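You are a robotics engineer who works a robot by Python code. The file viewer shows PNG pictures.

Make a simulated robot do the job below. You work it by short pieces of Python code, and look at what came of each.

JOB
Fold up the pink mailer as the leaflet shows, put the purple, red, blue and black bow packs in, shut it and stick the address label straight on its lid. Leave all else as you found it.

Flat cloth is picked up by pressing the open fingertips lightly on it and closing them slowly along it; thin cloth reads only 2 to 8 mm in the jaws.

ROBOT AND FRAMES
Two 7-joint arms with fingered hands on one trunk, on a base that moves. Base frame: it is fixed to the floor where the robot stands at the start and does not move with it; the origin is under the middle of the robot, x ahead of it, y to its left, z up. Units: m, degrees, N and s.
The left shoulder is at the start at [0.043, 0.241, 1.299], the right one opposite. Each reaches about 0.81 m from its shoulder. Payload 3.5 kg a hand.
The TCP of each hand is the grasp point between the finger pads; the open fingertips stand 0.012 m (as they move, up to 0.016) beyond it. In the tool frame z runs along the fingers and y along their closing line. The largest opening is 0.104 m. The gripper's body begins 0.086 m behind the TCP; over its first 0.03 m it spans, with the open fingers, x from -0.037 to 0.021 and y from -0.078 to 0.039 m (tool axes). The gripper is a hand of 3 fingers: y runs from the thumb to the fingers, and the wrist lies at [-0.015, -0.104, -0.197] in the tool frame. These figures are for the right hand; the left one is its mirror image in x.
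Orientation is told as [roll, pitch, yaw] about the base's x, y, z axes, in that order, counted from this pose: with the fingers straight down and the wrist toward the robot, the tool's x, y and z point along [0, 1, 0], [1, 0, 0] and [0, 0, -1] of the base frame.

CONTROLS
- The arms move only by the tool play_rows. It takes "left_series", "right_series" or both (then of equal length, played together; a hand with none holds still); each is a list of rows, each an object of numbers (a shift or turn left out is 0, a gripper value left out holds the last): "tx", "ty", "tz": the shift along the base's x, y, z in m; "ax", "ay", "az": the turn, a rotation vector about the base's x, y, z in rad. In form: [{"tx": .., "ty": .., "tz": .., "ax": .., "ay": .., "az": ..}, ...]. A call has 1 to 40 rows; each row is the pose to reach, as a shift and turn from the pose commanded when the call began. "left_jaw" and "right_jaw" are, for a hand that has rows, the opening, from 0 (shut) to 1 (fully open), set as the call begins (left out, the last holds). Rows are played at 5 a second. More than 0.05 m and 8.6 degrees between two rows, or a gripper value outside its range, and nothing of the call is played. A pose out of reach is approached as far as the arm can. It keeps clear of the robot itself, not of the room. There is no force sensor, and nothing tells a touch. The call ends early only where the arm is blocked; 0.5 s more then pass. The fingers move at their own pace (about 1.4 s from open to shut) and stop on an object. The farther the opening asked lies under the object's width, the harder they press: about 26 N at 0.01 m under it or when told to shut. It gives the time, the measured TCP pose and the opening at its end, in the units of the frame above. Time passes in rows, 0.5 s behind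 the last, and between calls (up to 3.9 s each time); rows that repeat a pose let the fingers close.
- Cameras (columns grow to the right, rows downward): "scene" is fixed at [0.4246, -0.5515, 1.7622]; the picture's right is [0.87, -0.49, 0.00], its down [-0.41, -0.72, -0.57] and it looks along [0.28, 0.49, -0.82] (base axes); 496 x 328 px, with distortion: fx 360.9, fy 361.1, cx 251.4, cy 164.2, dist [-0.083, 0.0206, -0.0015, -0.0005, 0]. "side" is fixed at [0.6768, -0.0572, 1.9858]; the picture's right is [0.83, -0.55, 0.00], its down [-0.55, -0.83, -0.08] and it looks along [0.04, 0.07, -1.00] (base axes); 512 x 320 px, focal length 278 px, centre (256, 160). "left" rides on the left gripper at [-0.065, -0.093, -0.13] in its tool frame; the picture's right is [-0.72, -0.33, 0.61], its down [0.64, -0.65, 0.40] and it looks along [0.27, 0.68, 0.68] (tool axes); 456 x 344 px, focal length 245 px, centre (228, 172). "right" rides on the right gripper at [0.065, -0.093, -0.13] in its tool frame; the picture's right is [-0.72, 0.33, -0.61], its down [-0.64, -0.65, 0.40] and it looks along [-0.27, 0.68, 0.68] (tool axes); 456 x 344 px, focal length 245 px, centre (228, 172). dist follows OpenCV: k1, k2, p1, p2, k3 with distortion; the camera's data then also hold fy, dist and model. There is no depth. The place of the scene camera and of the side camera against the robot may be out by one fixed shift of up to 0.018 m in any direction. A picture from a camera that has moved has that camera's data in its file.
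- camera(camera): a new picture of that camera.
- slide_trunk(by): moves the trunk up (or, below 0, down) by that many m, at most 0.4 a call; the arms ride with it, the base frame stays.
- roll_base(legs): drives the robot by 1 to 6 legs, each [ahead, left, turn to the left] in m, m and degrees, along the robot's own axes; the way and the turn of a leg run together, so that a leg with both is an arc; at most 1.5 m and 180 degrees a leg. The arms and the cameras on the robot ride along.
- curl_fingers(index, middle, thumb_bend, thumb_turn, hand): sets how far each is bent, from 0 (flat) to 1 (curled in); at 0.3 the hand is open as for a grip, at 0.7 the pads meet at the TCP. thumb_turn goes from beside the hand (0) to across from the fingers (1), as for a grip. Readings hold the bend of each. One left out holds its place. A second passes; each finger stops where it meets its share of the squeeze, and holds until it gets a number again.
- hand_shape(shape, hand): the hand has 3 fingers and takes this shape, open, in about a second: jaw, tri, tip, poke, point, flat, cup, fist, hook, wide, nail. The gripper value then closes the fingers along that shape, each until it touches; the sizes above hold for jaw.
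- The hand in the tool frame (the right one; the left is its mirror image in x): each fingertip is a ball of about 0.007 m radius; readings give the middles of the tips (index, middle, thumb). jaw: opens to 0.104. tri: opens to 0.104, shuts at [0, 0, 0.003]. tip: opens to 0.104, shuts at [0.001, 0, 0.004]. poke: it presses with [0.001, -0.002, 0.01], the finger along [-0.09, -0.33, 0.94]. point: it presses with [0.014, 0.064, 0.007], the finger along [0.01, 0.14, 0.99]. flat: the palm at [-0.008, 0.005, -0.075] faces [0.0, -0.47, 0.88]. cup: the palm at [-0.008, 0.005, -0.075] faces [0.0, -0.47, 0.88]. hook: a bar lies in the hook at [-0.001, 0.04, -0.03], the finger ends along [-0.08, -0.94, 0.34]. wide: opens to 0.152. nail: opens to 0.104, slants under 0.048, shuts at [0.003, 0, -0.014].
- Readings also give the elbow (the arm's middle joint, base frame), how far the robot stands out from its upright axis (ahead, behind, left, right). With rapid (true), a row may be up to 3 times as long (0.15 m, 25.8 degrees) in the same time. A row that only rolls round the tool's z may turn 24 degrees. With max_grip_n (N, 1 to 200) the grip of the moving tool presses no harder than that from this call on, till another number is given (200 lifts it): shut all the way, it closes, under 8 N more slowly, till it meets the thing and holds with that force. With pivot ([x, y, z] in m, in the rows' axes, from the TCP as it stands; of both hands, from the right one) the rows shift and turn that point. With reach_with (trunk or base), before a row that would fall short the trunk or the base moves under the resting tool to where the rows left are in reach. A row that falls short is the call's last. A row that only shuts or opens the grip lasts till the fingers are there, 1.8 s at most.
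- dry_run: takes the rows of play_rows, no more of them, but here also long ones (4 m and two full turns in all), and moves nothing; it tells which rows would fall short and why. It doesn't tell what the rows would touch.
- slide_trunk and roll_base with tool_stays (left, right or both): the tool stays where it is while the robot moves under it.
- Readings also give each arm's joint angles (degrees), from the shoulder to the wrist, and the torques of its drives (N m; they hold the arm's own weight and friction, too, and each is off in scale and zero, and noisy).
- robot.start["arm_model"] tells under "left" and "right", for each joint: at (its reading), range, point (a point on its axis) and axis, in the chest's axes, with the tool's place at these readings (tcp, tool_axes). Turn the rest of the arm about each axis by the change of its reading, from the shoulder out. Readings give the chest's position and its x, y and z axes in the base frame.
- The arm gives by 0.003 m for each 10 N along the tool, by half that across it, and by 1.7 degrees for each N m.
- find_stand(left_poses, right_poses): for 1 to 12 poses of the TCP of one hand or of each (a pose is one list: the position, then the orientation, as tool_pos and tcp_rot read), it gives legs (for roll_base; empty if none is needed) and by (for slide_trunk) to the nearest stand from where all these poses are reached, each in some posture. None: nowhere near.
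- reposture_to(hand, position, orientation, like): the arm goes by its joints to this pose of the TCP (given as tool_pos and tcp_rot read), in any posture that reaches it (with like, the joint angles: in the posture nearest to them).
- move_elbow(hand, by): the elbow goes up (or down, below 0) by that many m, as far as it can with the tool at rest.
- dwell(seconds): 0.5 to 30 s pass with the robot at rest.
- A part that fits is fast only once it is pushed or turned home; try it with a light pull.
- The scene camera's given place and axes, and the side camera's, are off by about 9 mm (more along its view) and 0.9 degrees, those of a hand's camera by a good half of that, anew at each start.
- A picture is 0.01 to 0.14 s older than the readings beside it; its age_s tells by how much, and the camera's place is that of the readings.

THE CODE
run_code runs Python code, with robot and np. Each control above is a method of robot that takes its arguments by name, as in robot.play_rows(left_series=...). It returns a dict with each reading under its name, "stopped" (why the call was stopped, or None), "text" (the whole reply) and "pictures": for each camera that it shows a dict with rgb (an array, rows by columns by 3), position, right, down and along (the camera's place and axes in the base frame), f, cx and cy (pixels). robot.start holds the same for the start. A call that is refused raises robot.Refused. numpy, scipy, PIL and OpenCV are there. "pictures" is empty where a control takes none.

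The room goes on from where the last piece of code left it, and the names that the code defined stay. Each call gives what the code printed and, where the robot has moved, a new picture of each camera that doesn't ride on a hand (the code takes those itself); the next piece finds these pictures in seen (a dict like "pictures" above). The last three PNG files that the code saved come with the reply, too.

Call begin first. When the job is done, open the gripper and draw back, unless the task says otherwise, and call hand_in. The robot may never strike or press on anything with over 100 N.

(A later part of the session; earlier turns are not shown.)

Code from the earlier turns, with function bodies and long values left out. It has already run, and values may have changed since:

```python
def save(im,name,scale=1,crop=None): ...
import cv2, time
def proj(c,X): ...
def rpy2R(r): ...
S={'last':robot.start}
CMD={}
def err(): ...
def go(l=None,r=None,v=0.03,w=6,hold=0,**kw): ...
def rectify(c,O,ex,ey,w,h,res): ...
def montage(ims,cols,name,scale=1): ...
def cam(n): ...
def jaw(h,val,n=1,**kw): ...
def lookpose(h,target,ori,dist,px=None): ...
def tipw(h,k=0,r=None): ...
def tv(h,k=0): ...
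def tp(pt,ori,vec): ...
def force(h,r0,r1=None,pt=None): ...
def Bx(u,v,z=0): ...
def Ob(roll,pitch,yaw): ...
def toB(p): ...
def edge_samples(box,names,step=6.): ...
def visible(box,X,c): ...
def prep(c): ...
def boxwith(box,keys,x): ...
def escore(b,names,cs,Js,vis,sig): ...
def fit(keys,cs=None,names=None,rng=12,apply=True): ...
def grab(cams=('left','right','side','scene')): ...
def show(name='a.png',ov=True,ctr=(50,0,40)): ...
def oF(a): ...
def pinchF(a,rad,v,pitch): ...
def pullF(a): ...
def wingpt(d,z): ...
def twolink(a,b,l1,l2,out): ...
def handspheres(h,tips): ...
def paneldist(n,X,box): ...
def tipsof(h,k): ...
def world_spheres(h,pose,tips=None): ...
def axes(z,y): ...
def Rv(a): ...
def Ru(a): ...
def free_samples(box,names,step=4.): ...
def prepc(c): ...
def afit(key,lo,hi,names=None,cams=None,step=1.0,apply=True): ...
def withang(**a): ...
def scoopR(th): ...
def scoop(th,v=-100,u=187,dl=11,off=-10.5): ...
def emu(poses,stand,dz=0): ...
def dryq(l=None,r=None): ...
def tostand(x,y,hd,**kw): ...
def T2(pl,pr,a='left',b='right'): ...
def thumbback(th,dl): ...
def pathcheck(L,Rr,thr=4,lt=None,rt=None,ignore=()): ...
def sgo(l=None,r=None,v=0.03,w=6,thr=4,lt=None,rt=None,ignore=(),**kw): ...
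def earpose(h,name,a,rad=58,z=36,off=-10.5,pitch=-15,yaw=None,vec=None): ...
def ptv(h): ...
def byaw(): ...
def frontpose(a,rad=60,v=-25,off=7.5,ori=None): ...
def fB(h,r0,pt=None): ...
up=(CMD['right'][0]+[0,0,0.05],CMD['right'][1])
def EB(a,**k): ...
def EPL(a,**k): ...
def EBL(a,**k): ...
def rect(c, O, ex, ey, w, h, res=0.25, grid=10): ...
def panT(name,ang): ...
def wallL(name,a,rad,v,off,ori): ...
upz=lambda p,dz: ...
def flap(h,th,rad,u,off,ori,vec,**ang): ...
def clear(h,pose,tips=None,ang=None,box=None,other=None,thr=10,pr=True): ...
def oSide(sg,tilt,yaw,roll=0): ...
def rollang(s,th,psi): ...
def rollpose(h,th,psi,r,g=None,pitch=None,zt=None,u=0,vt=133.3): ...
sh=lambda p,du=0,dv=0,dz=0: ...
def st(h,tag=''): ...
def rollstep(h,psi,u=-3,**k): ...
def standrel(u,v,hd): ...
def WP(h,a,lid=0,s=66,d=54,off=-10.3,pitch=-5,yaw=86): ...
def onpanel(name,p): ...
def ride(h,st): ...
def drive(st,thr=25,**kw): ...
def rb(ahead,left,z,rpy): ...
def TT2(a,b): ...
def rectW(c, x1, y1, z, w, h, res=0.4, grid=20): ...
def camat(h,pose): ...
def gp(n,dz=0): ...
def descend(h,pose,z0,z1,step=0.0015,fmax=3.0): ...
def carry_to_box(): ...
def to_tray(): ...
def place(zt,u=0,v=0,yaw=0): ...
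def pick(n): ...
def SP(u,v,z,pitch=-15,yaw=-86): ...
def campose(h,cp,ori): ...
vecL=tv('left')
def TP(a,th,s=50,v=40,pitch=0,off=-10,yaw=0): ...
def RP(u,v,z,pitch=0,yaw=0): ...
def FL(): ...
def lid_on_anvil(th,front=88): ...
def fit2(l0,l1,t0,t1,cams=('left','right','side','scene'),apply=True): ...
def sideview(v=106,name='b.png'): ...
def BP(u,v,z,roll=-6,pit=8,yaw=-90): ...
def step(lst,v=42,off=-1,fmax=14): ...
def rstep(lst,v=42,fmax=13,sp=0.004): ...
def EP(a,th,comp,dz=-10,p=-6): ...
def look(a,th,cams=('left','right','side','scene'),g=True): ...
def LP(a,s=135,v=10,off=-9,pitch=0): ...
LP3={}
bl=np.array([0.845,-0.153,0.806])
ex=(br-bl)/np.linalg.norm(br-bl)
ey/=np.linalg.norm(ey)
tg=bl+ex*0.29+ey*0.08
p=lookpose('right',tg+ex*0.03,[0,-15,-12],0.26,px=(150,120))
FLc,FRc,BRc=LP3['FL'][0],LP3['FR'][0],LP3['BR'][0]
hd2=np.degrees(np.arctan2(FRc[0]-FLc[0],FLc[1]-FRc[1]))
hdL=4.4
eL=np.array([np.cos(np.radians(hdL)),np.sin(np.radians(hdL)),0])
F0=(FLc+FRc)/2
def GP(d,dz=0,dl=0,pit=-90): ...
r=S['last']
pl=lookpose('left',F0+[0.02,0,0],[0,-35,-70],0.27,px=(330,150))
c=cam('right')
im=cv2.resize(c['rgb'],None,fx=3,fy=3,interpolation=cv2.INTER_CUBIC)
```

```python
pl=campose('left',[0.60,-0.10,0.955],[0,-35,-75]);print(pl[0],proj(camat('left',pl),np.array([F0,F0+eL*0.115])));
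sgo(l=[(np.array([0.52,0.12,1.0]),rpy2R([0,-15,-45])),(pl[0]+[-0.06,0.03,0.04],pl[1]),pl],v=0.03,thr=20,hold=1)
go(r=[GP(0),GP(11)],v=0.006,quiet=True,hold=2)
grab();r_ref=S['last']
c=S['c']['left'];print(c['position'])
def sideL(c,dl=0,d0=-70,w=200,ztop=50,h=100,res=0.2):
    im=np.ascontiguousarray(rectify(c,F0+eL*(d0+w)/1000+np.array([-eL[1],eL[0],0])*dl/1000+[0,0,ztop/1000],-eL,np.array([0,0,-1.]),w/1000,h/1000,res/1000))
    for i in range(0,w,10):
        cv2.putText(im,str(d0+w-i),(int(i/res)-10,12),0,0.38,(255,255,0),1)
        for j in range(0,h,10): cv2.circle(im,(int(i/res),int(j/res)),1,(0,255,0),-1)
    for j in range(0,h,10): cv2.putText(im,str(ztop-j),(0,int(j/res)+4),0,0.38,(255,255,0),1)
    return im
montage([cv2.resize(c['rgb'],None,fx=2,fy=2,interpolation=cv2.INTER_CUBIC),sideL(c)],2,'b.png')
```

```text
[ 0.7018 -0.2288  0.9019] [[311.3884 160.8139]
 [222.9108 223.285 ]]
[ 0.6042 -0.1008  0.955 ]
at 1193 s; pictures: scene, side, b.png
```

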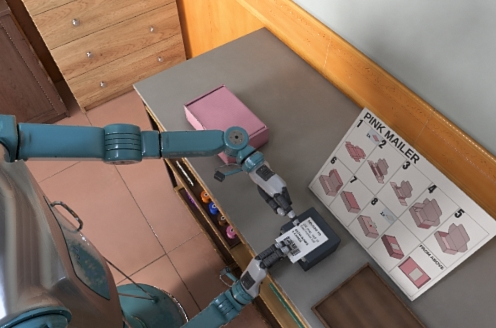

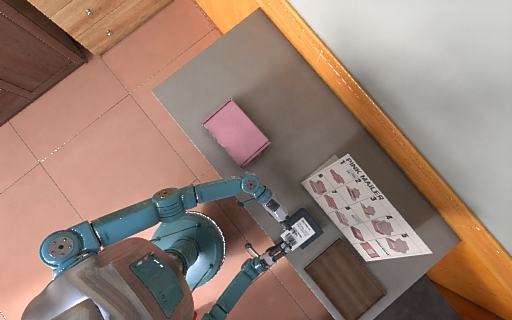

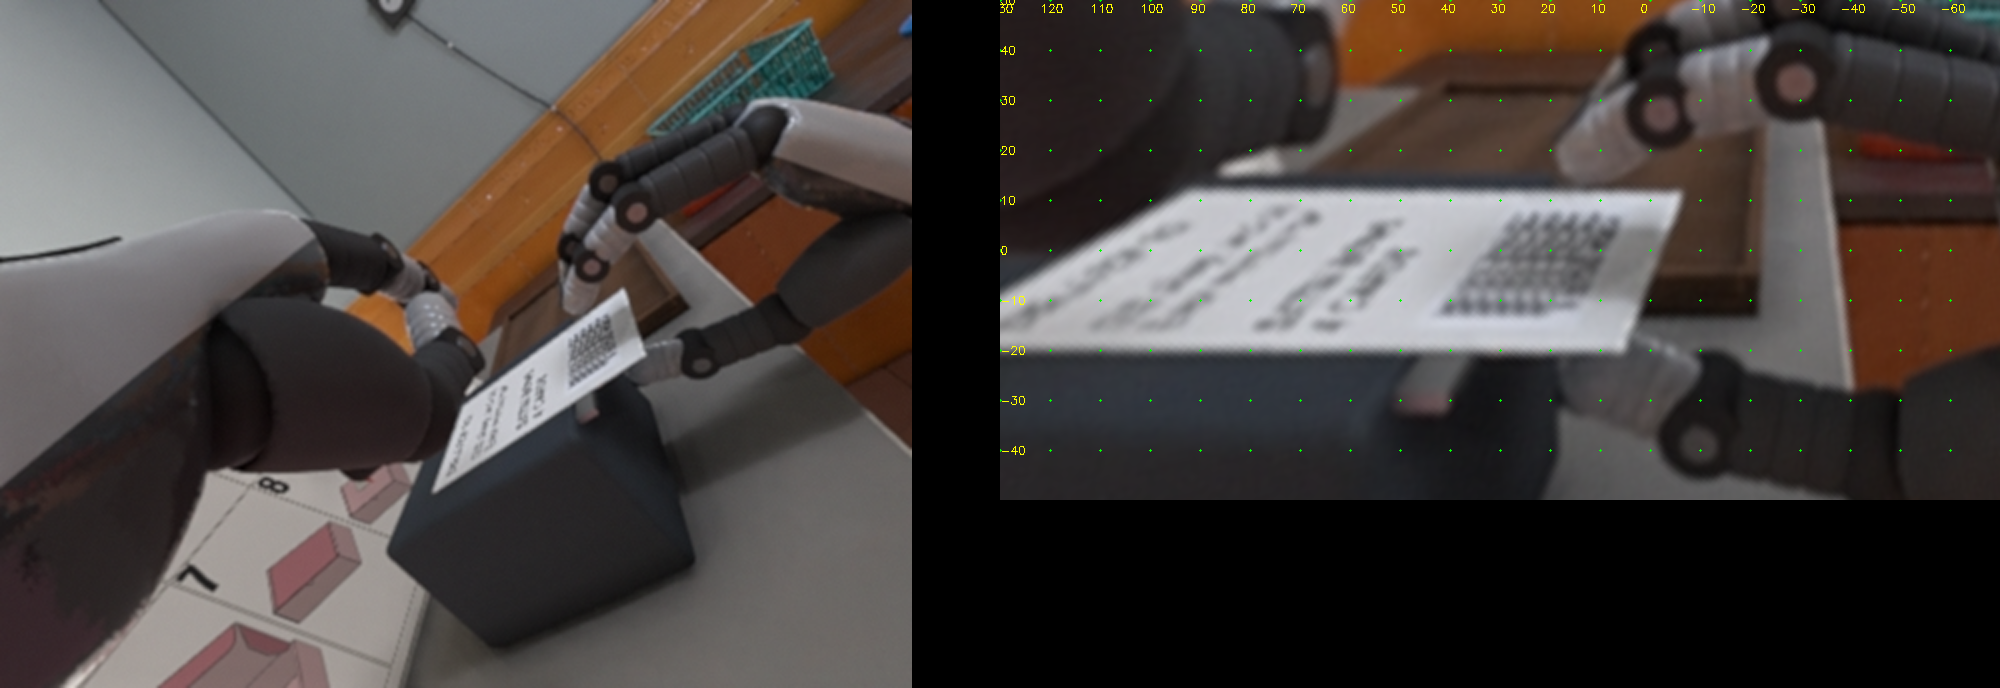

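```python
go(r=[GP(12)],rj=0.12,max_grip_n=15,hold=3,quiet=True);print(S['last']['right_fingertips'],S['last']['right_finger_gap'])
go(r=[GP(12)],rj=0.0,max_grip_n=15,hold=5,quiet=True);print(S['last']['right_fingertips'],S['last']['right_finger_gap'],force('right',r_ref))
grab();c=S['c']['left']
montage([cv2.resize(c['rgb'],None,fx=2,fy=2,interpolation=cv2.INTER_CUBIC),sideL(c),cv2.resize(S['c']['right']['rgb'],None,fx=2,fy=2,interpolation=cv2.INTER_CUBIC)],2,'b.png')
```

```text
[[0.0064, 0.011, 0.0024], [-0.0107, 0.0141, 0.0044], [0.001, -0.0093, 0.0016]] 0.0118
[[0.0067, 0.0041, 0.0036], [-0.0113, 0.0053, 0.0037], [-0.0003, -0.0057, 0.0022]] 0.0 [ 0.4 -0.1 -0.1]
at 1196 s; pictures: scene, side, b.png
```

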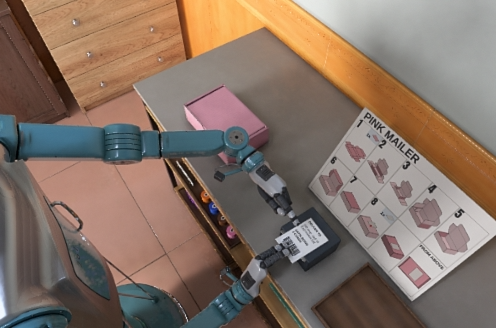

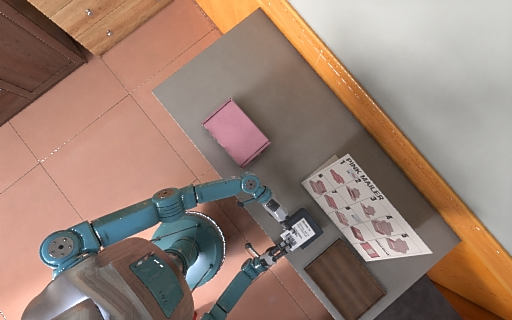

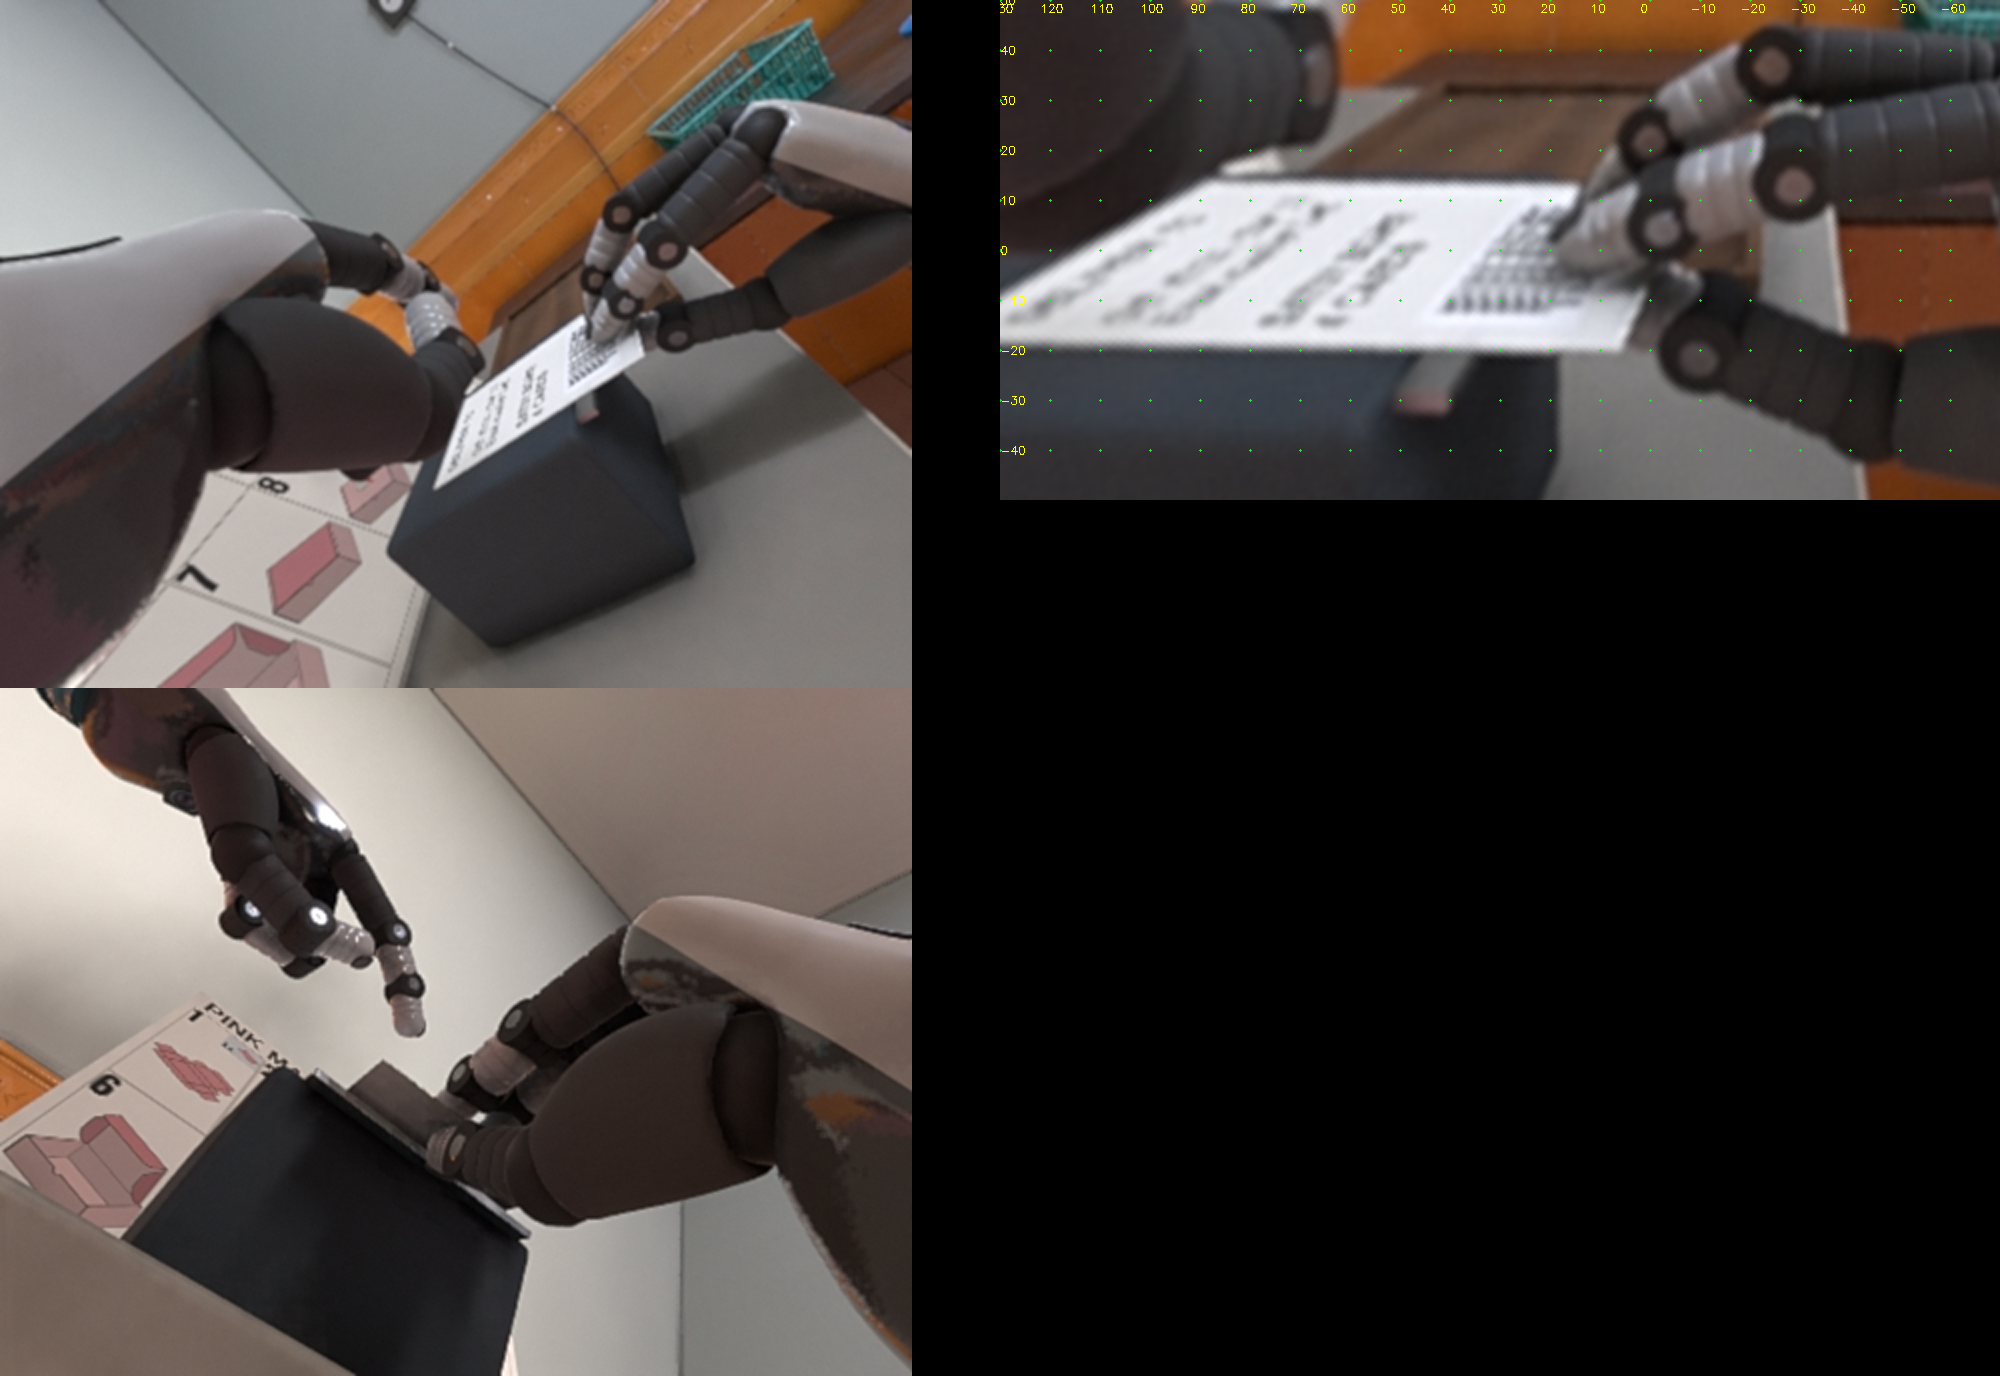

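```python
for d,dz in ((10,2),(7,4),(2,8)):
    go(r=[GP(d,dz)],v=0.002,quiet=True);print(force('right',r_ref),S['last']['right_fingertips'])
grab();c=S['c']['left']
montage([cv2.resize(c['rgb'],None,fx=2,fy=2,interpolation=cv2.INTER_CUBIC),sideL(c),cv2.resize(S['c']['right']['rgb'],None,fx=2,fy=2,interpolation=cv2.INTER_CUBIC)],2,'b.png')
```

```text
[0.8 0.4 0.2] [[0.0067, 0.0041, 0.0036], [-0.0113, 0.0053, 0.0037], [-0.0003, -0.0057, 0.0022]]
[0.8 0.1 0.1] [[0.0067, 0.0041, 0.0036], [-0.0113, 0.0053, 0.0037], [-0.0003, -0.0057, 0.0022]]
[ 1.5  0.4 -0.3] [[0.0066, 0.003, 0.0042], [-0.0113, 0.0053, 0.0037], [0.0003, -0.0056, 0.0034]]
at 1198 s; pictures: scene, side, b.png
```

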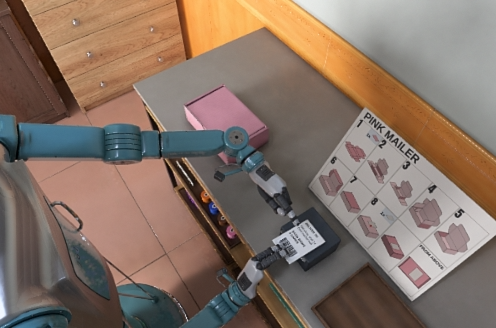

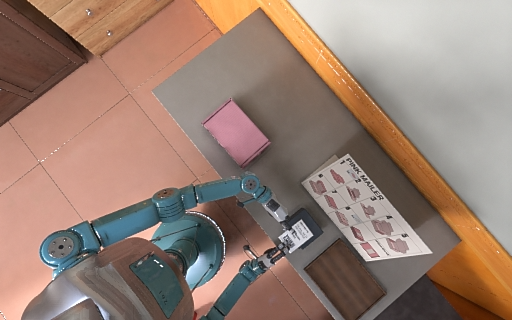

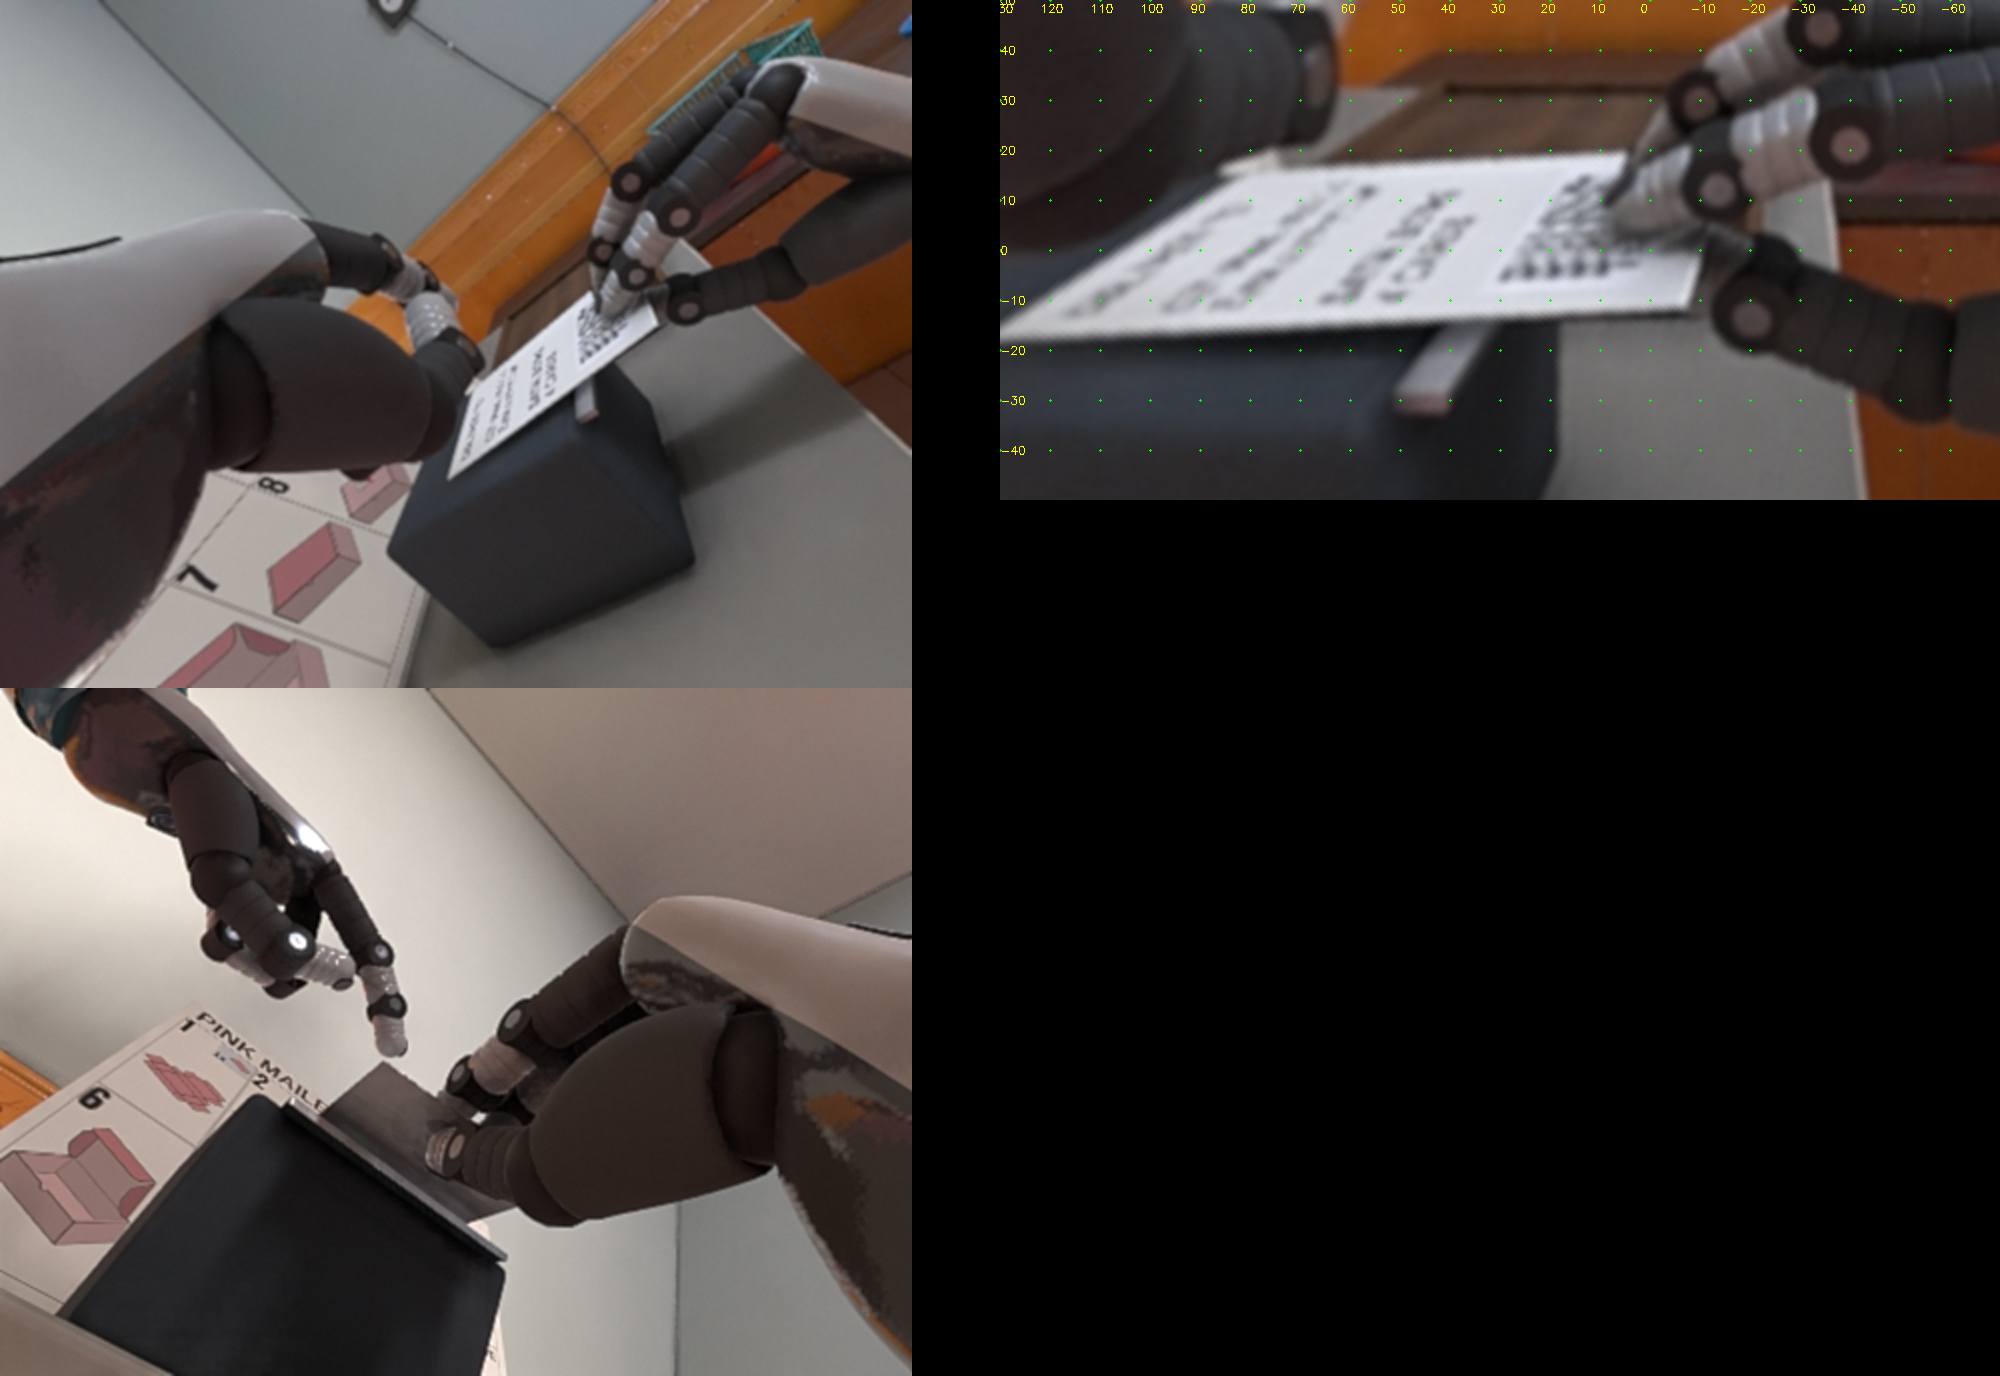

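```python
go(r=[GP(-5,20),GP(-20,40)],v=0.005,quiet=True,hold=3)
print(S['last']['right_fingertips'])
grab();c=S['c']['left']
montage([cv2.resize(c['rgb'],None,fx=2,fy=2,interpolation=cv2.INTER_CUBIC),sideL(c,dl=38,d0=-80,ztop=80),cv2.resize(S['c']['right']['rgb'],None,fx=2,fy=2,interpolation=cv2.INTER_CUBIC)],2,'b.png')
```

```text
[[0.0038, 0.0055, 0.004], [-0.011, 0.0037, 0.0025], [0.0011, -0.0048, 0.0029]]
at 1201 s; pictures: scene, side, b.png
```

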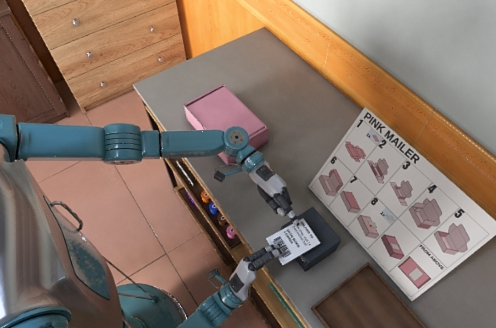

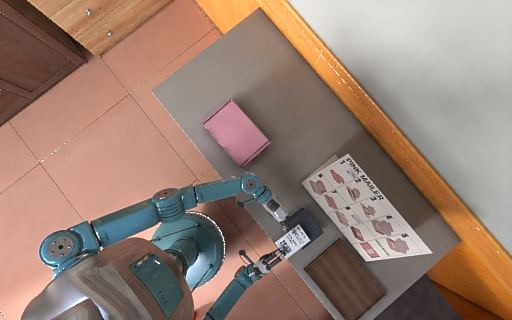

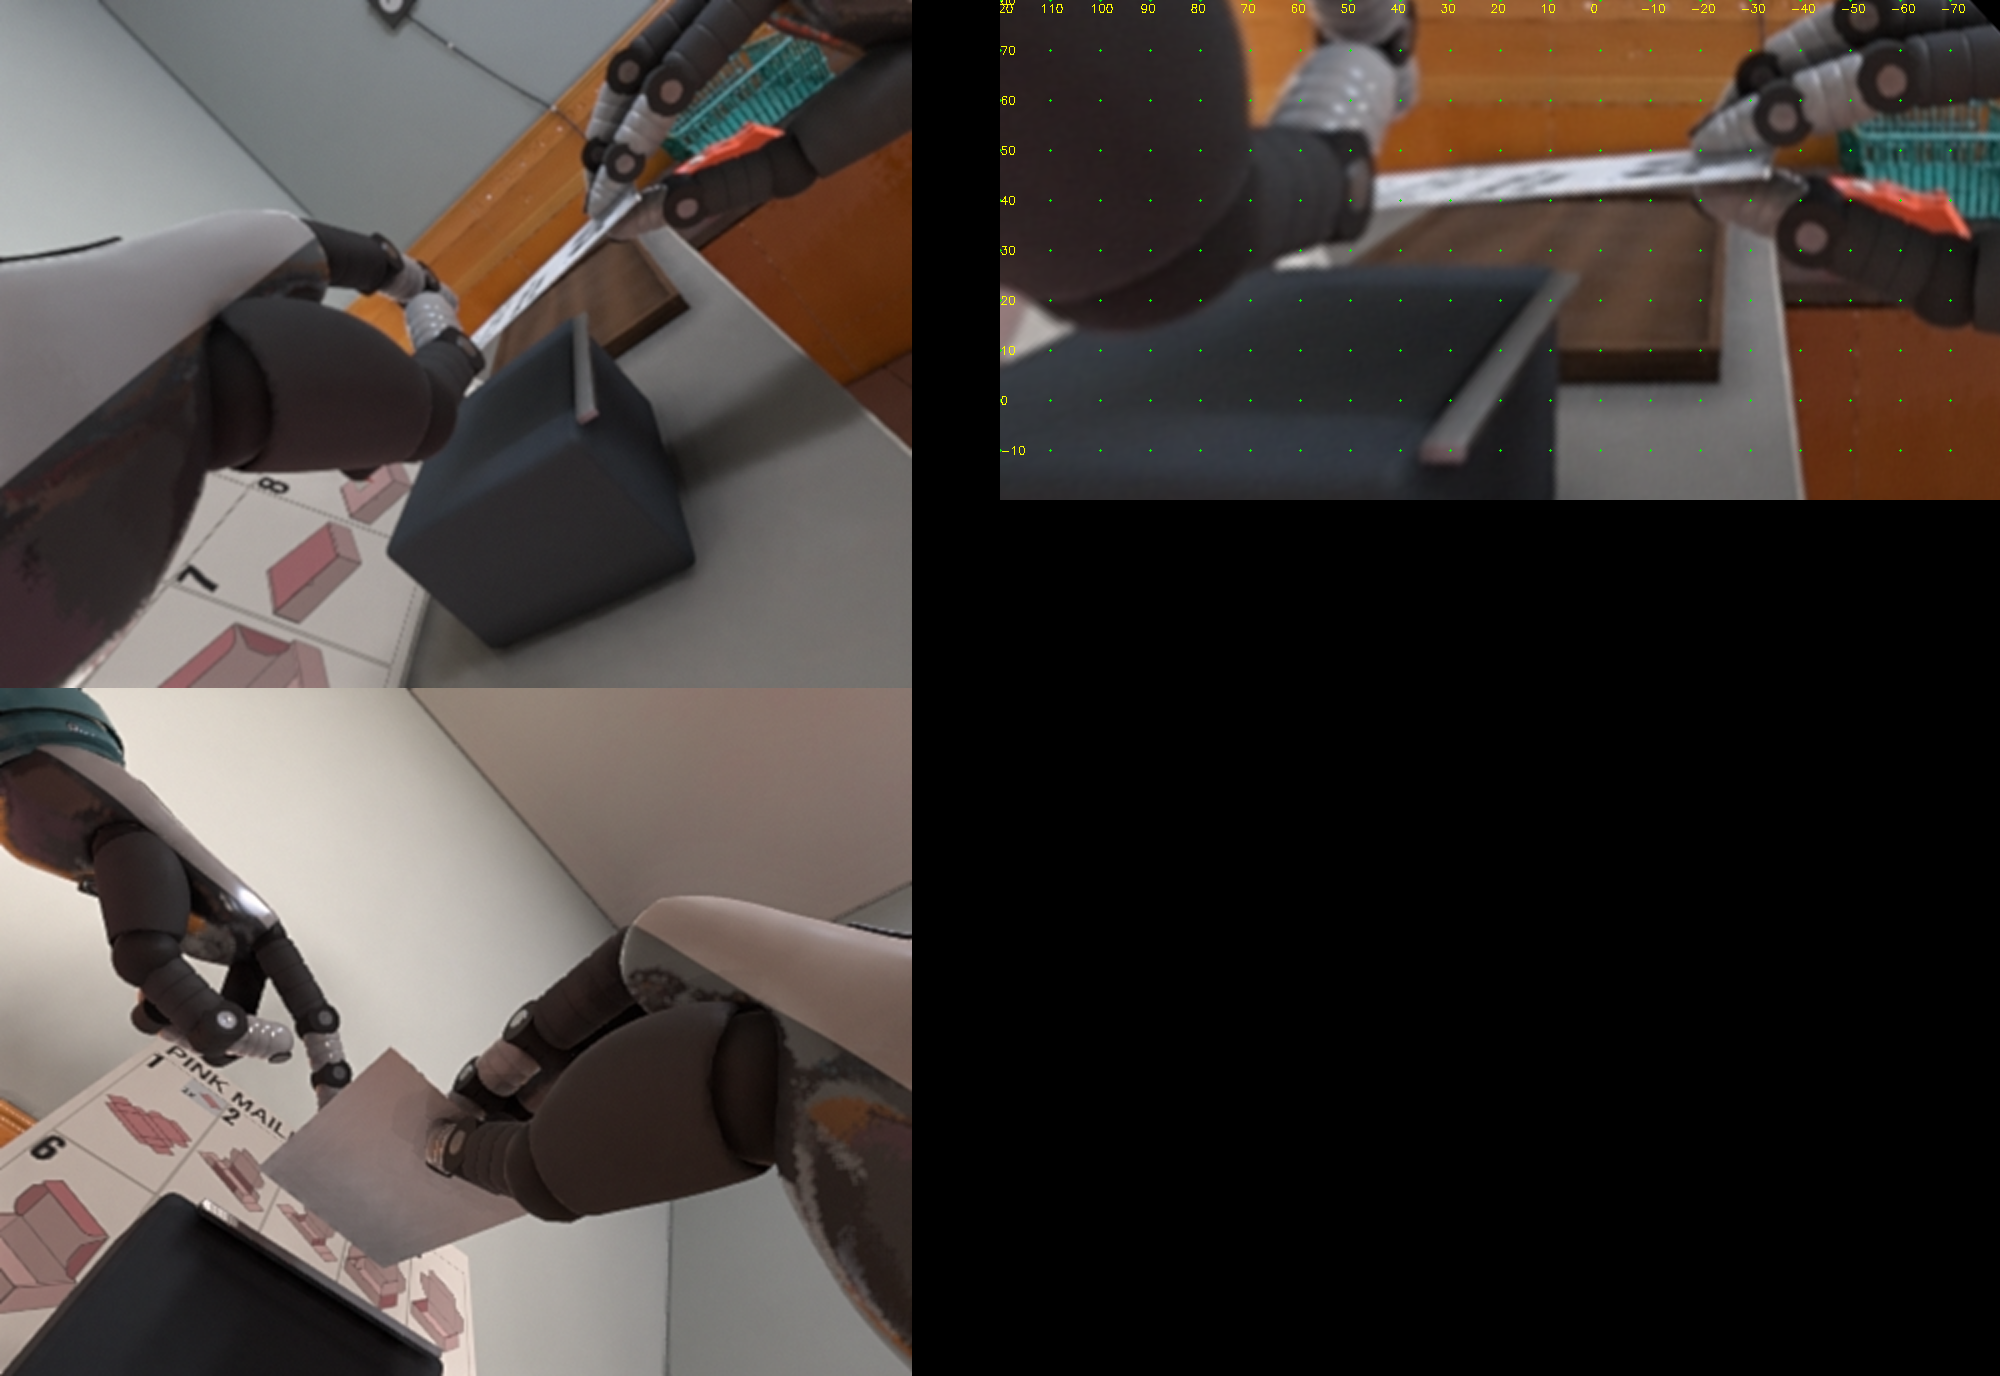

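```python
print(tipw('left'))
p=CMD['left']
go(l=[(p[0]+[0,0.03,0.03],p[1])],v=0.012,quiet=True)
pl=lookpose('left',F0+eL*0.03+[0,0,0.04],[0,-10,-75],0.27,px=(335,150));print(pl[0],camat('left',pl)['position'])
sgo(l=[pl],v=0.02,thr=20,hold=2)
print(S['last']['right_fingertips'],S['last']['right_finger_gap'])
grab()
def up(c,k=3): return np.ascontiguousarray(cv2.resize(c['rgb'],None,fx=k,fy=k,interpolation=cv2.INTER_CUBIC))
montage([up(S['c']['left'],2),up(S['c']['right'],2)],2,'b.png')
```

```text
[ 0.7013 -0.2795  0.9377]
[ 0.7537 -0.2145  0.9989] [ 0.6613 -0.121   1.1108]
NOT MOVED; left hand would fall short: row 1 (row 1: the arm is stretched; short by 0.038 m and 10.0 degrees; the last pose is in reach with the trunk moved by -
Traceback (most recent call last):
  File "code227", line 5, in <module>
    sgo(l=[pl],v=0.02,thr=20,hold=2)
    ~~~^^^^^^^^^^^^^^^^^^^^^^^^^^^^^
  File "code71", line 18, in sgo
    if t!='OK': print('NOT MOVED;',t);raise RuntimeError('reach')
                                      ^^^^^^^^^^^^^^^^^^^^^^^^^^^
RuntimeError: reach
at 1202 s; pictures: scene, side
```

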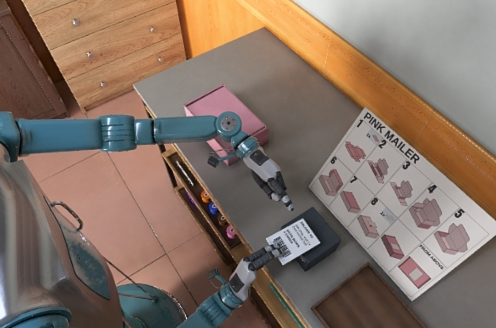

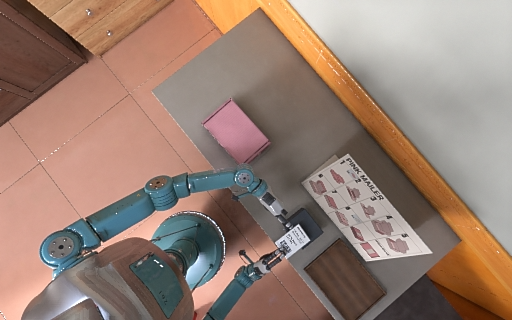

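```python
def up(c,k=3): return np.ascontiguousarray(cv2.resize(c['rgb'],None,fx=k,fy=k,interpolation=cv2.INTER_CUBIC))
grab();print(S['last']['right_fingertips'])
PV=np.array([-0.001,-0.0005,0.0035])
def HP(u,v,z,pit=-68,roll=0,yaw=0): return tp(Bx(u,v,z),Ob(roll,pit,yaw),PV)
Rs=[HP(-45,-19,170,-85),HP(-38,-19,118,-68),HP(-90,-19,110,-68)]
Ls=[SP(45,-19,130,-10,-65),SP(45,-19,75,-10,-65),SP(0,-19,75,-10,-65)]
for stand in [standrel(-560,120,0),standrel(-590,120,0),standrel(-570,160,-15),standrel(-600,160,-15),standrel(-600,100,-15)]:
    print(np.round(stand,3),'R',dryq(r=emu(Rs,stand))[:110],'L',dryq(l=emu(Ls,stand))[:110])
for pit,z in ((-72,110),(-68,116),(-65,121),(-62,126)): clear('right',HP(-38,-19,z,pit),0.0,other=(Ls[1],None),thr=25);clear('right',HP(-38,-19,z,pit),0.12,thr=25)
save(up(S['c']['right']),'b.png')
```

```text
[[0.0046, 0.0049, 0.0044], [-0.011, 0.0037, 0.0025], [0.0003, -0.005, 0.0019]]
[0.159 0.211 7.8  ] R OK L OK
[0.129 0.206 7.8  ] R OK L OK
[ 0.144  0.249 -7.2  ] R OK L OK
[ 0.114  0.245 -7.2  ] R OK L OK
[ 0.122  0.185 -7.2  ] R OK L OK
   r thb1/front:16.8 thb1/lid:16.8 thbT/lid:18.3 thb1/tuck:19.3 thb0/front:20.4 thbT/front:21.9 thb0/lid:23.3
   r thb1/lid:9.5 thb1/front:10.6 thbT/lid:11.0 thb1/tuck:12.8 thbT/front:15.1 thbT/tuck:16.2 thb0/front:17.7
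   r thb1/lid:24.4
   r thb1/lid:17.2 thb1/front:18.5 thbT/lid:18.7 thb1/tuck:20.6 thbT/front:20.8 thbT/tuck:22.5
   r 
   r thb1/lid:23.6 thb1/front:24.6
   r 
   r
at 1202 s; pictures: scene, side, b.png
```

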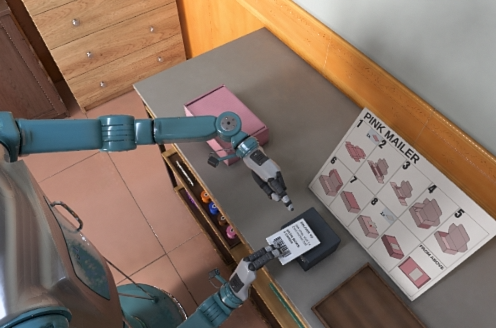

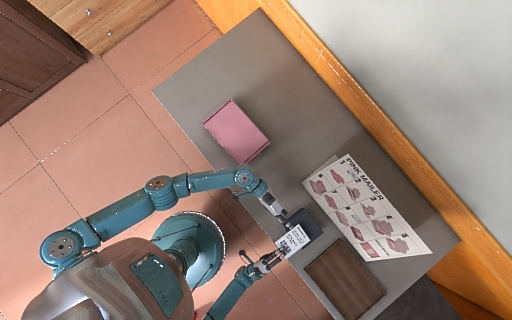

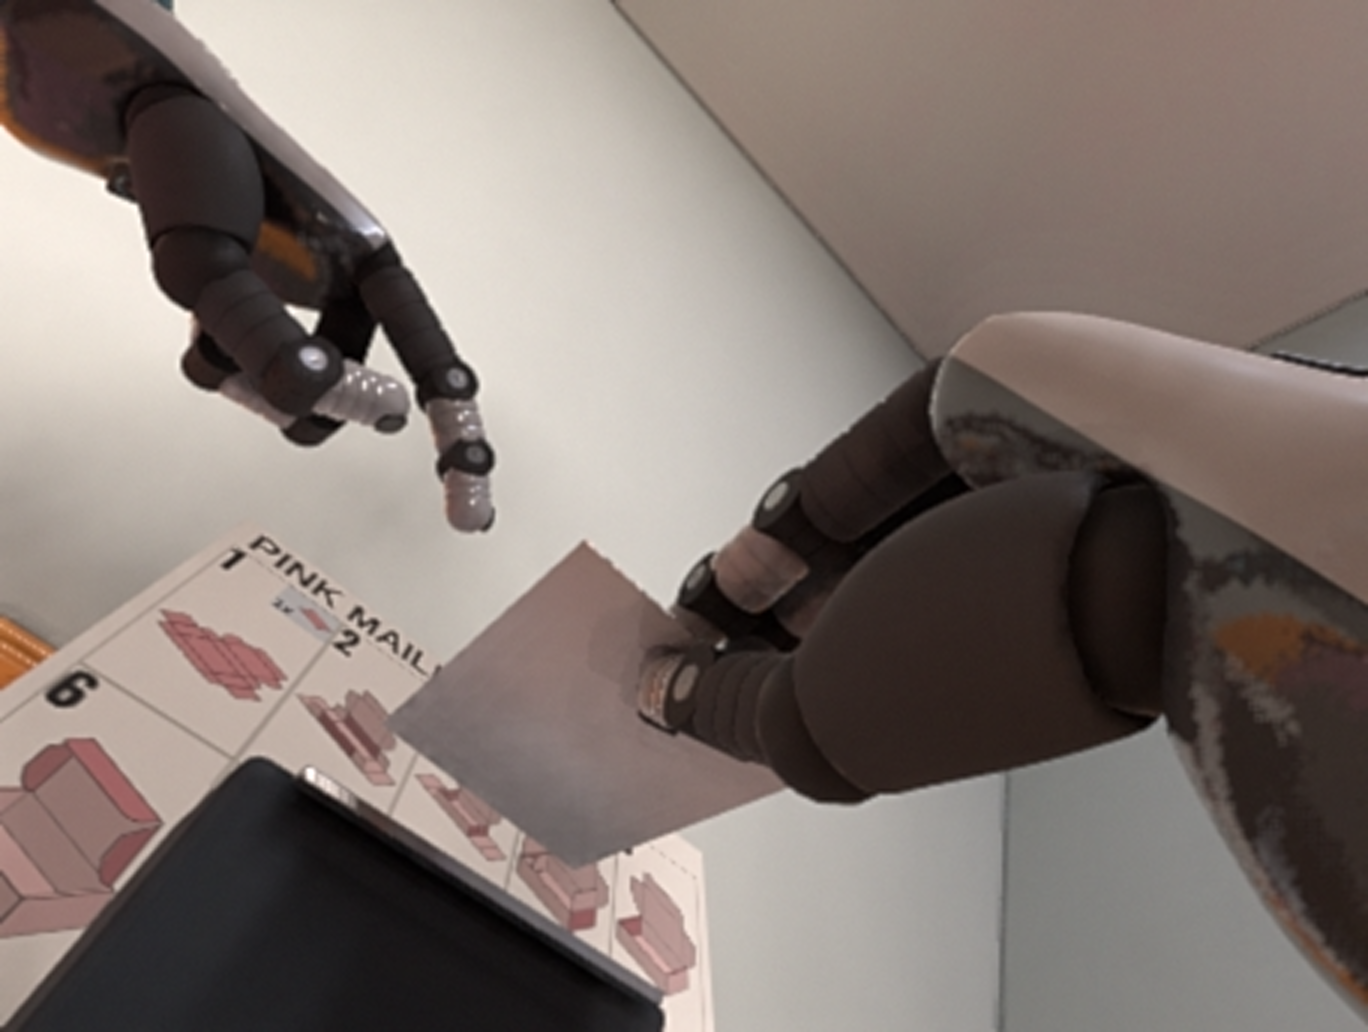

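```python
sgo(l=[(np.array([0.60,0.0,1.02]),rpy2R([0,-20,-55])),rb(0.36,0.36,1.0,[0,-10,-35])],v=0.03,thr=25)
go(r=[GP(-60,75),GP(-110,95,20,pit=-85)],v=0.012,quiet=True)
stD=standrel(-590,140,-5);print(stD)
drive(stD,thr=25)
print(S['last']['right_fingertips'],toB(S['last']['right_tool_pos']))
grab();montage([up(S['c']['right'],2)],1,'b.png')
```

```text
(np.float64(0.1264347336224665), np.float64(0.22629004999187463), np.float64(2.8))
t=1211.4 stopped=None
 left: [0.4706 0.6066 0.9995] [0.0, -10.3, -32.1] gap 0.0961 q [52.1, 112.8, -64.1, 131.8, 115.4, -22.3, -30.9]
 right: [0.5608 0.0613 0.9736] [1.5, -85.2, 0.4] gap 0.0 q [-18.5, 12.7, -18.6, 114.9, 32.5, 41.6, -35.5]
[0.1291, 0.2266, 2.9] [0.1728, 0.2259, 1.2115]
[[0.0049, 0.0039, 0.0039], [-0.0112, 0.0047, 0.0045], [0.0, -0.0065, 0.0027]] [-182.0453  -82.4137  169.4   ]
at 1211 s; pictures: scene, side, b.png
```

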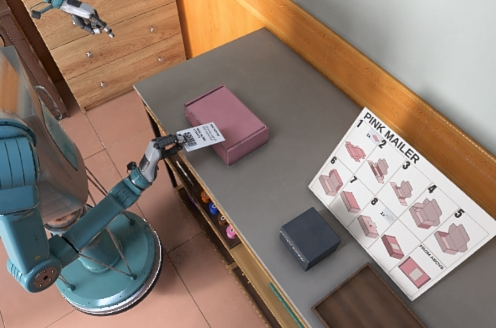

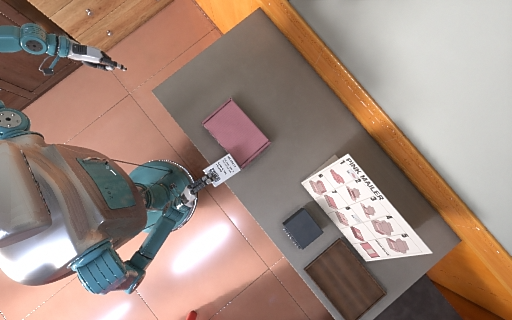

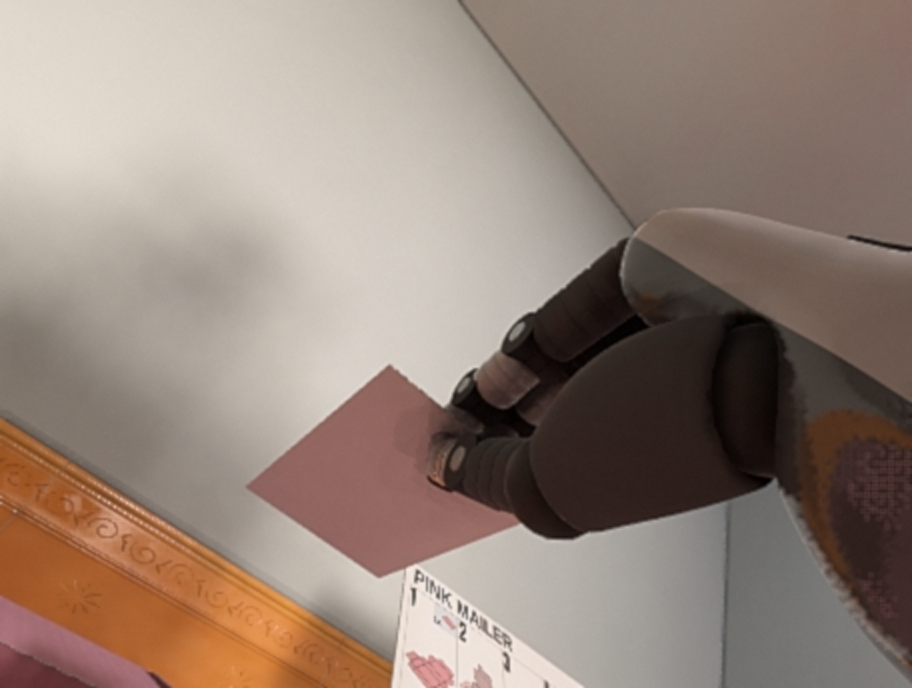

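```python
sgo(r=[HP(-90,-30,165,-82),HP(-40,-19,142,-76)],v=0.012,thr=20)
pl=lookpose('left',Bx(10,-10,85),Ob(0,0,-70),0.27,px=(335,140));print(toB(pl[0]),toB(camat('left',pl)['position']),toB(pl[0]+pl[1]@vecL))
sgo(l=[sh(pl,-60,120,20),pl],v=0.03,thr=25,hold=2)
grab();print(S['last']['right_fingertips'])
fit(['u','v','yaw'],rng=3,apply=False)
show(ctr=(0,0,60))
```

```text
[ 80.5276  80.8611 174.22  ] [-12.3603 146.0212 304.22  ] [ 89.5514  16.8895 174.52  ]
NOT MOVED; left hand would fall short: row 2 (row 2: the arm is stretched; short by 0.013 m and 0.0 degrees; the last pose is in reach with the trunk moved by -0
Traceback (most recent call last):
  File "code230", line 3, in <module>
    sgo(l=[sh(pl,-60,120,20),pl],v=0.03,thr=25,hold=2)
    ~~~^^^^^^^^^^^^^^^^^^^^^^^^^^^^^^^^^^^^^^^^^^^^^^^
  File "code71", line 18, in sgo
    if t!='OK': print('NOT MOVED;',t);raise RuntimeError('reach')
                                      ^^^^^^^^^^^^^^^^^^^^^^^^^^^
RuntimeError: reach
at 1215 s; pictures: scene, side
```

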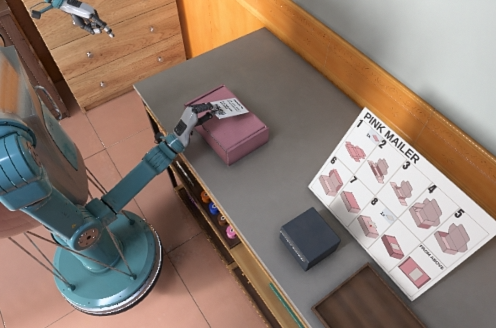

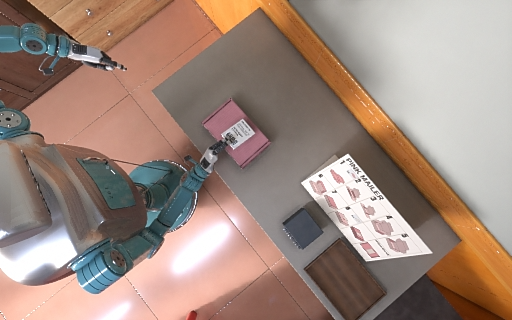

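```python
Pts=np.array([Bx(57,19,105),Bx(57,-57,105),Bx(-52,19,145),Bx(-52,-57,145),Bx(79,110,73),Bx(79,-110,73),Bx(-79,110,73),Bx(-79,-110,73)])
for u,v,z,pit,yaw in ((90,20,165,0,-50),(90,30,165,10,-50),(100,0,160,10,-40),(80,20,165,0,-60),(100,20,160,15,-30)):
    p=SP(u,v,z,pit,yaw);print((u,v,z,pit,yaw),dryq(l=[sh(p,-60,120,20),p])[:50],np.round(toB(camat('left',p)['position'])),np.round(proj(camat('left',p),Pts)).astype(int).tolist())
```

```text
(90, 20, 165, 0, -50) OK [-50. 106. 295.] [[285, 177], [295, 111], [437, 137], [427, 35], [267, 280], [294, 95], [523, 343], [468, 44]]
(90, 30, 165, 10, -50) OK [-34.  97. 320.] [[282, 161], [288, 94], [429, 130], [421, 28], [266, 255], [283, 74], [480, 292], [449, 30]]
(100, 0, 160, 10, -40) left hand would fall short: row 2 (row 2: the arm  [-34.  45. 315.] [[283, 198], [302, 121], [449, 224], [468, 92], [253, 287], [303, 92], [468, 391], [504, 79]]
(80, 20, 165, 0, -60) OK [-43. 129. 295.] [[276, 174], [275, 113], [407, 107], [381, 29], [272, 280], [272, 102], [521, 286], [415, 39]]
(100, 20, 160, 15, -30) left hand would fall short: row 2 (row 2: the arm  [-27.  34. 326.] [[284, 182], [315, 107], [436, 234], [487, 109], [243, 257], [320, 73], [416, 366], [527, 92]]
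at 1215 s; pictures: scene, side
```

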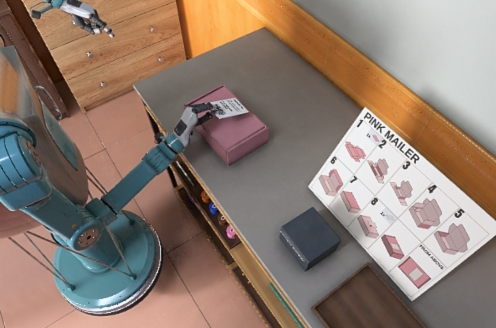

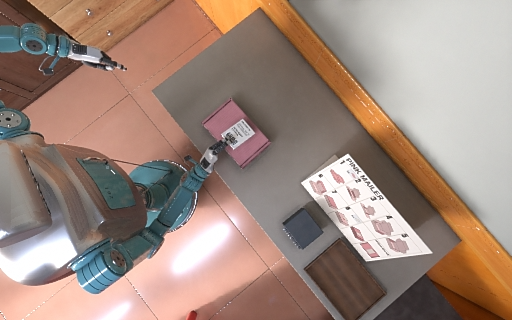

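```python
pl=SP(75,20,168,0,-52)
sgo(l=[sh(pl,-80,150,20),pl],v=0.03,thr=25,hold=2)
grab();print(S['last']['right_fingertips'])
fit(['u','v','yaw'],rng=3,apply=False)
show(ctr=(0,0,60))
```

```text
[[0.0049, 0.0039, 0.0039], [-0.0111, 0.0046, 0.0036], [0.0, -0.0065, 0.0027]]
fit [0.7304 0.168  0.8042] 8.1 {'front': 90.0, 'back': 91.0, 'feR': 93.0, 'beR': 92.0, 'feL': 90.0, 'beL': 90.0, 'sideL': 90.0, 'stripL': 90.0, 'inL': 90.0, 'sideR': 90.0, 'stripR': 90.0, 'inR': 90.0, 'wingR': 89.0, 'lid': 90.0, 'wingL': 91.0, 'tuck': 90.0}
at 1219 s; pictures: scene, side, a.png
```

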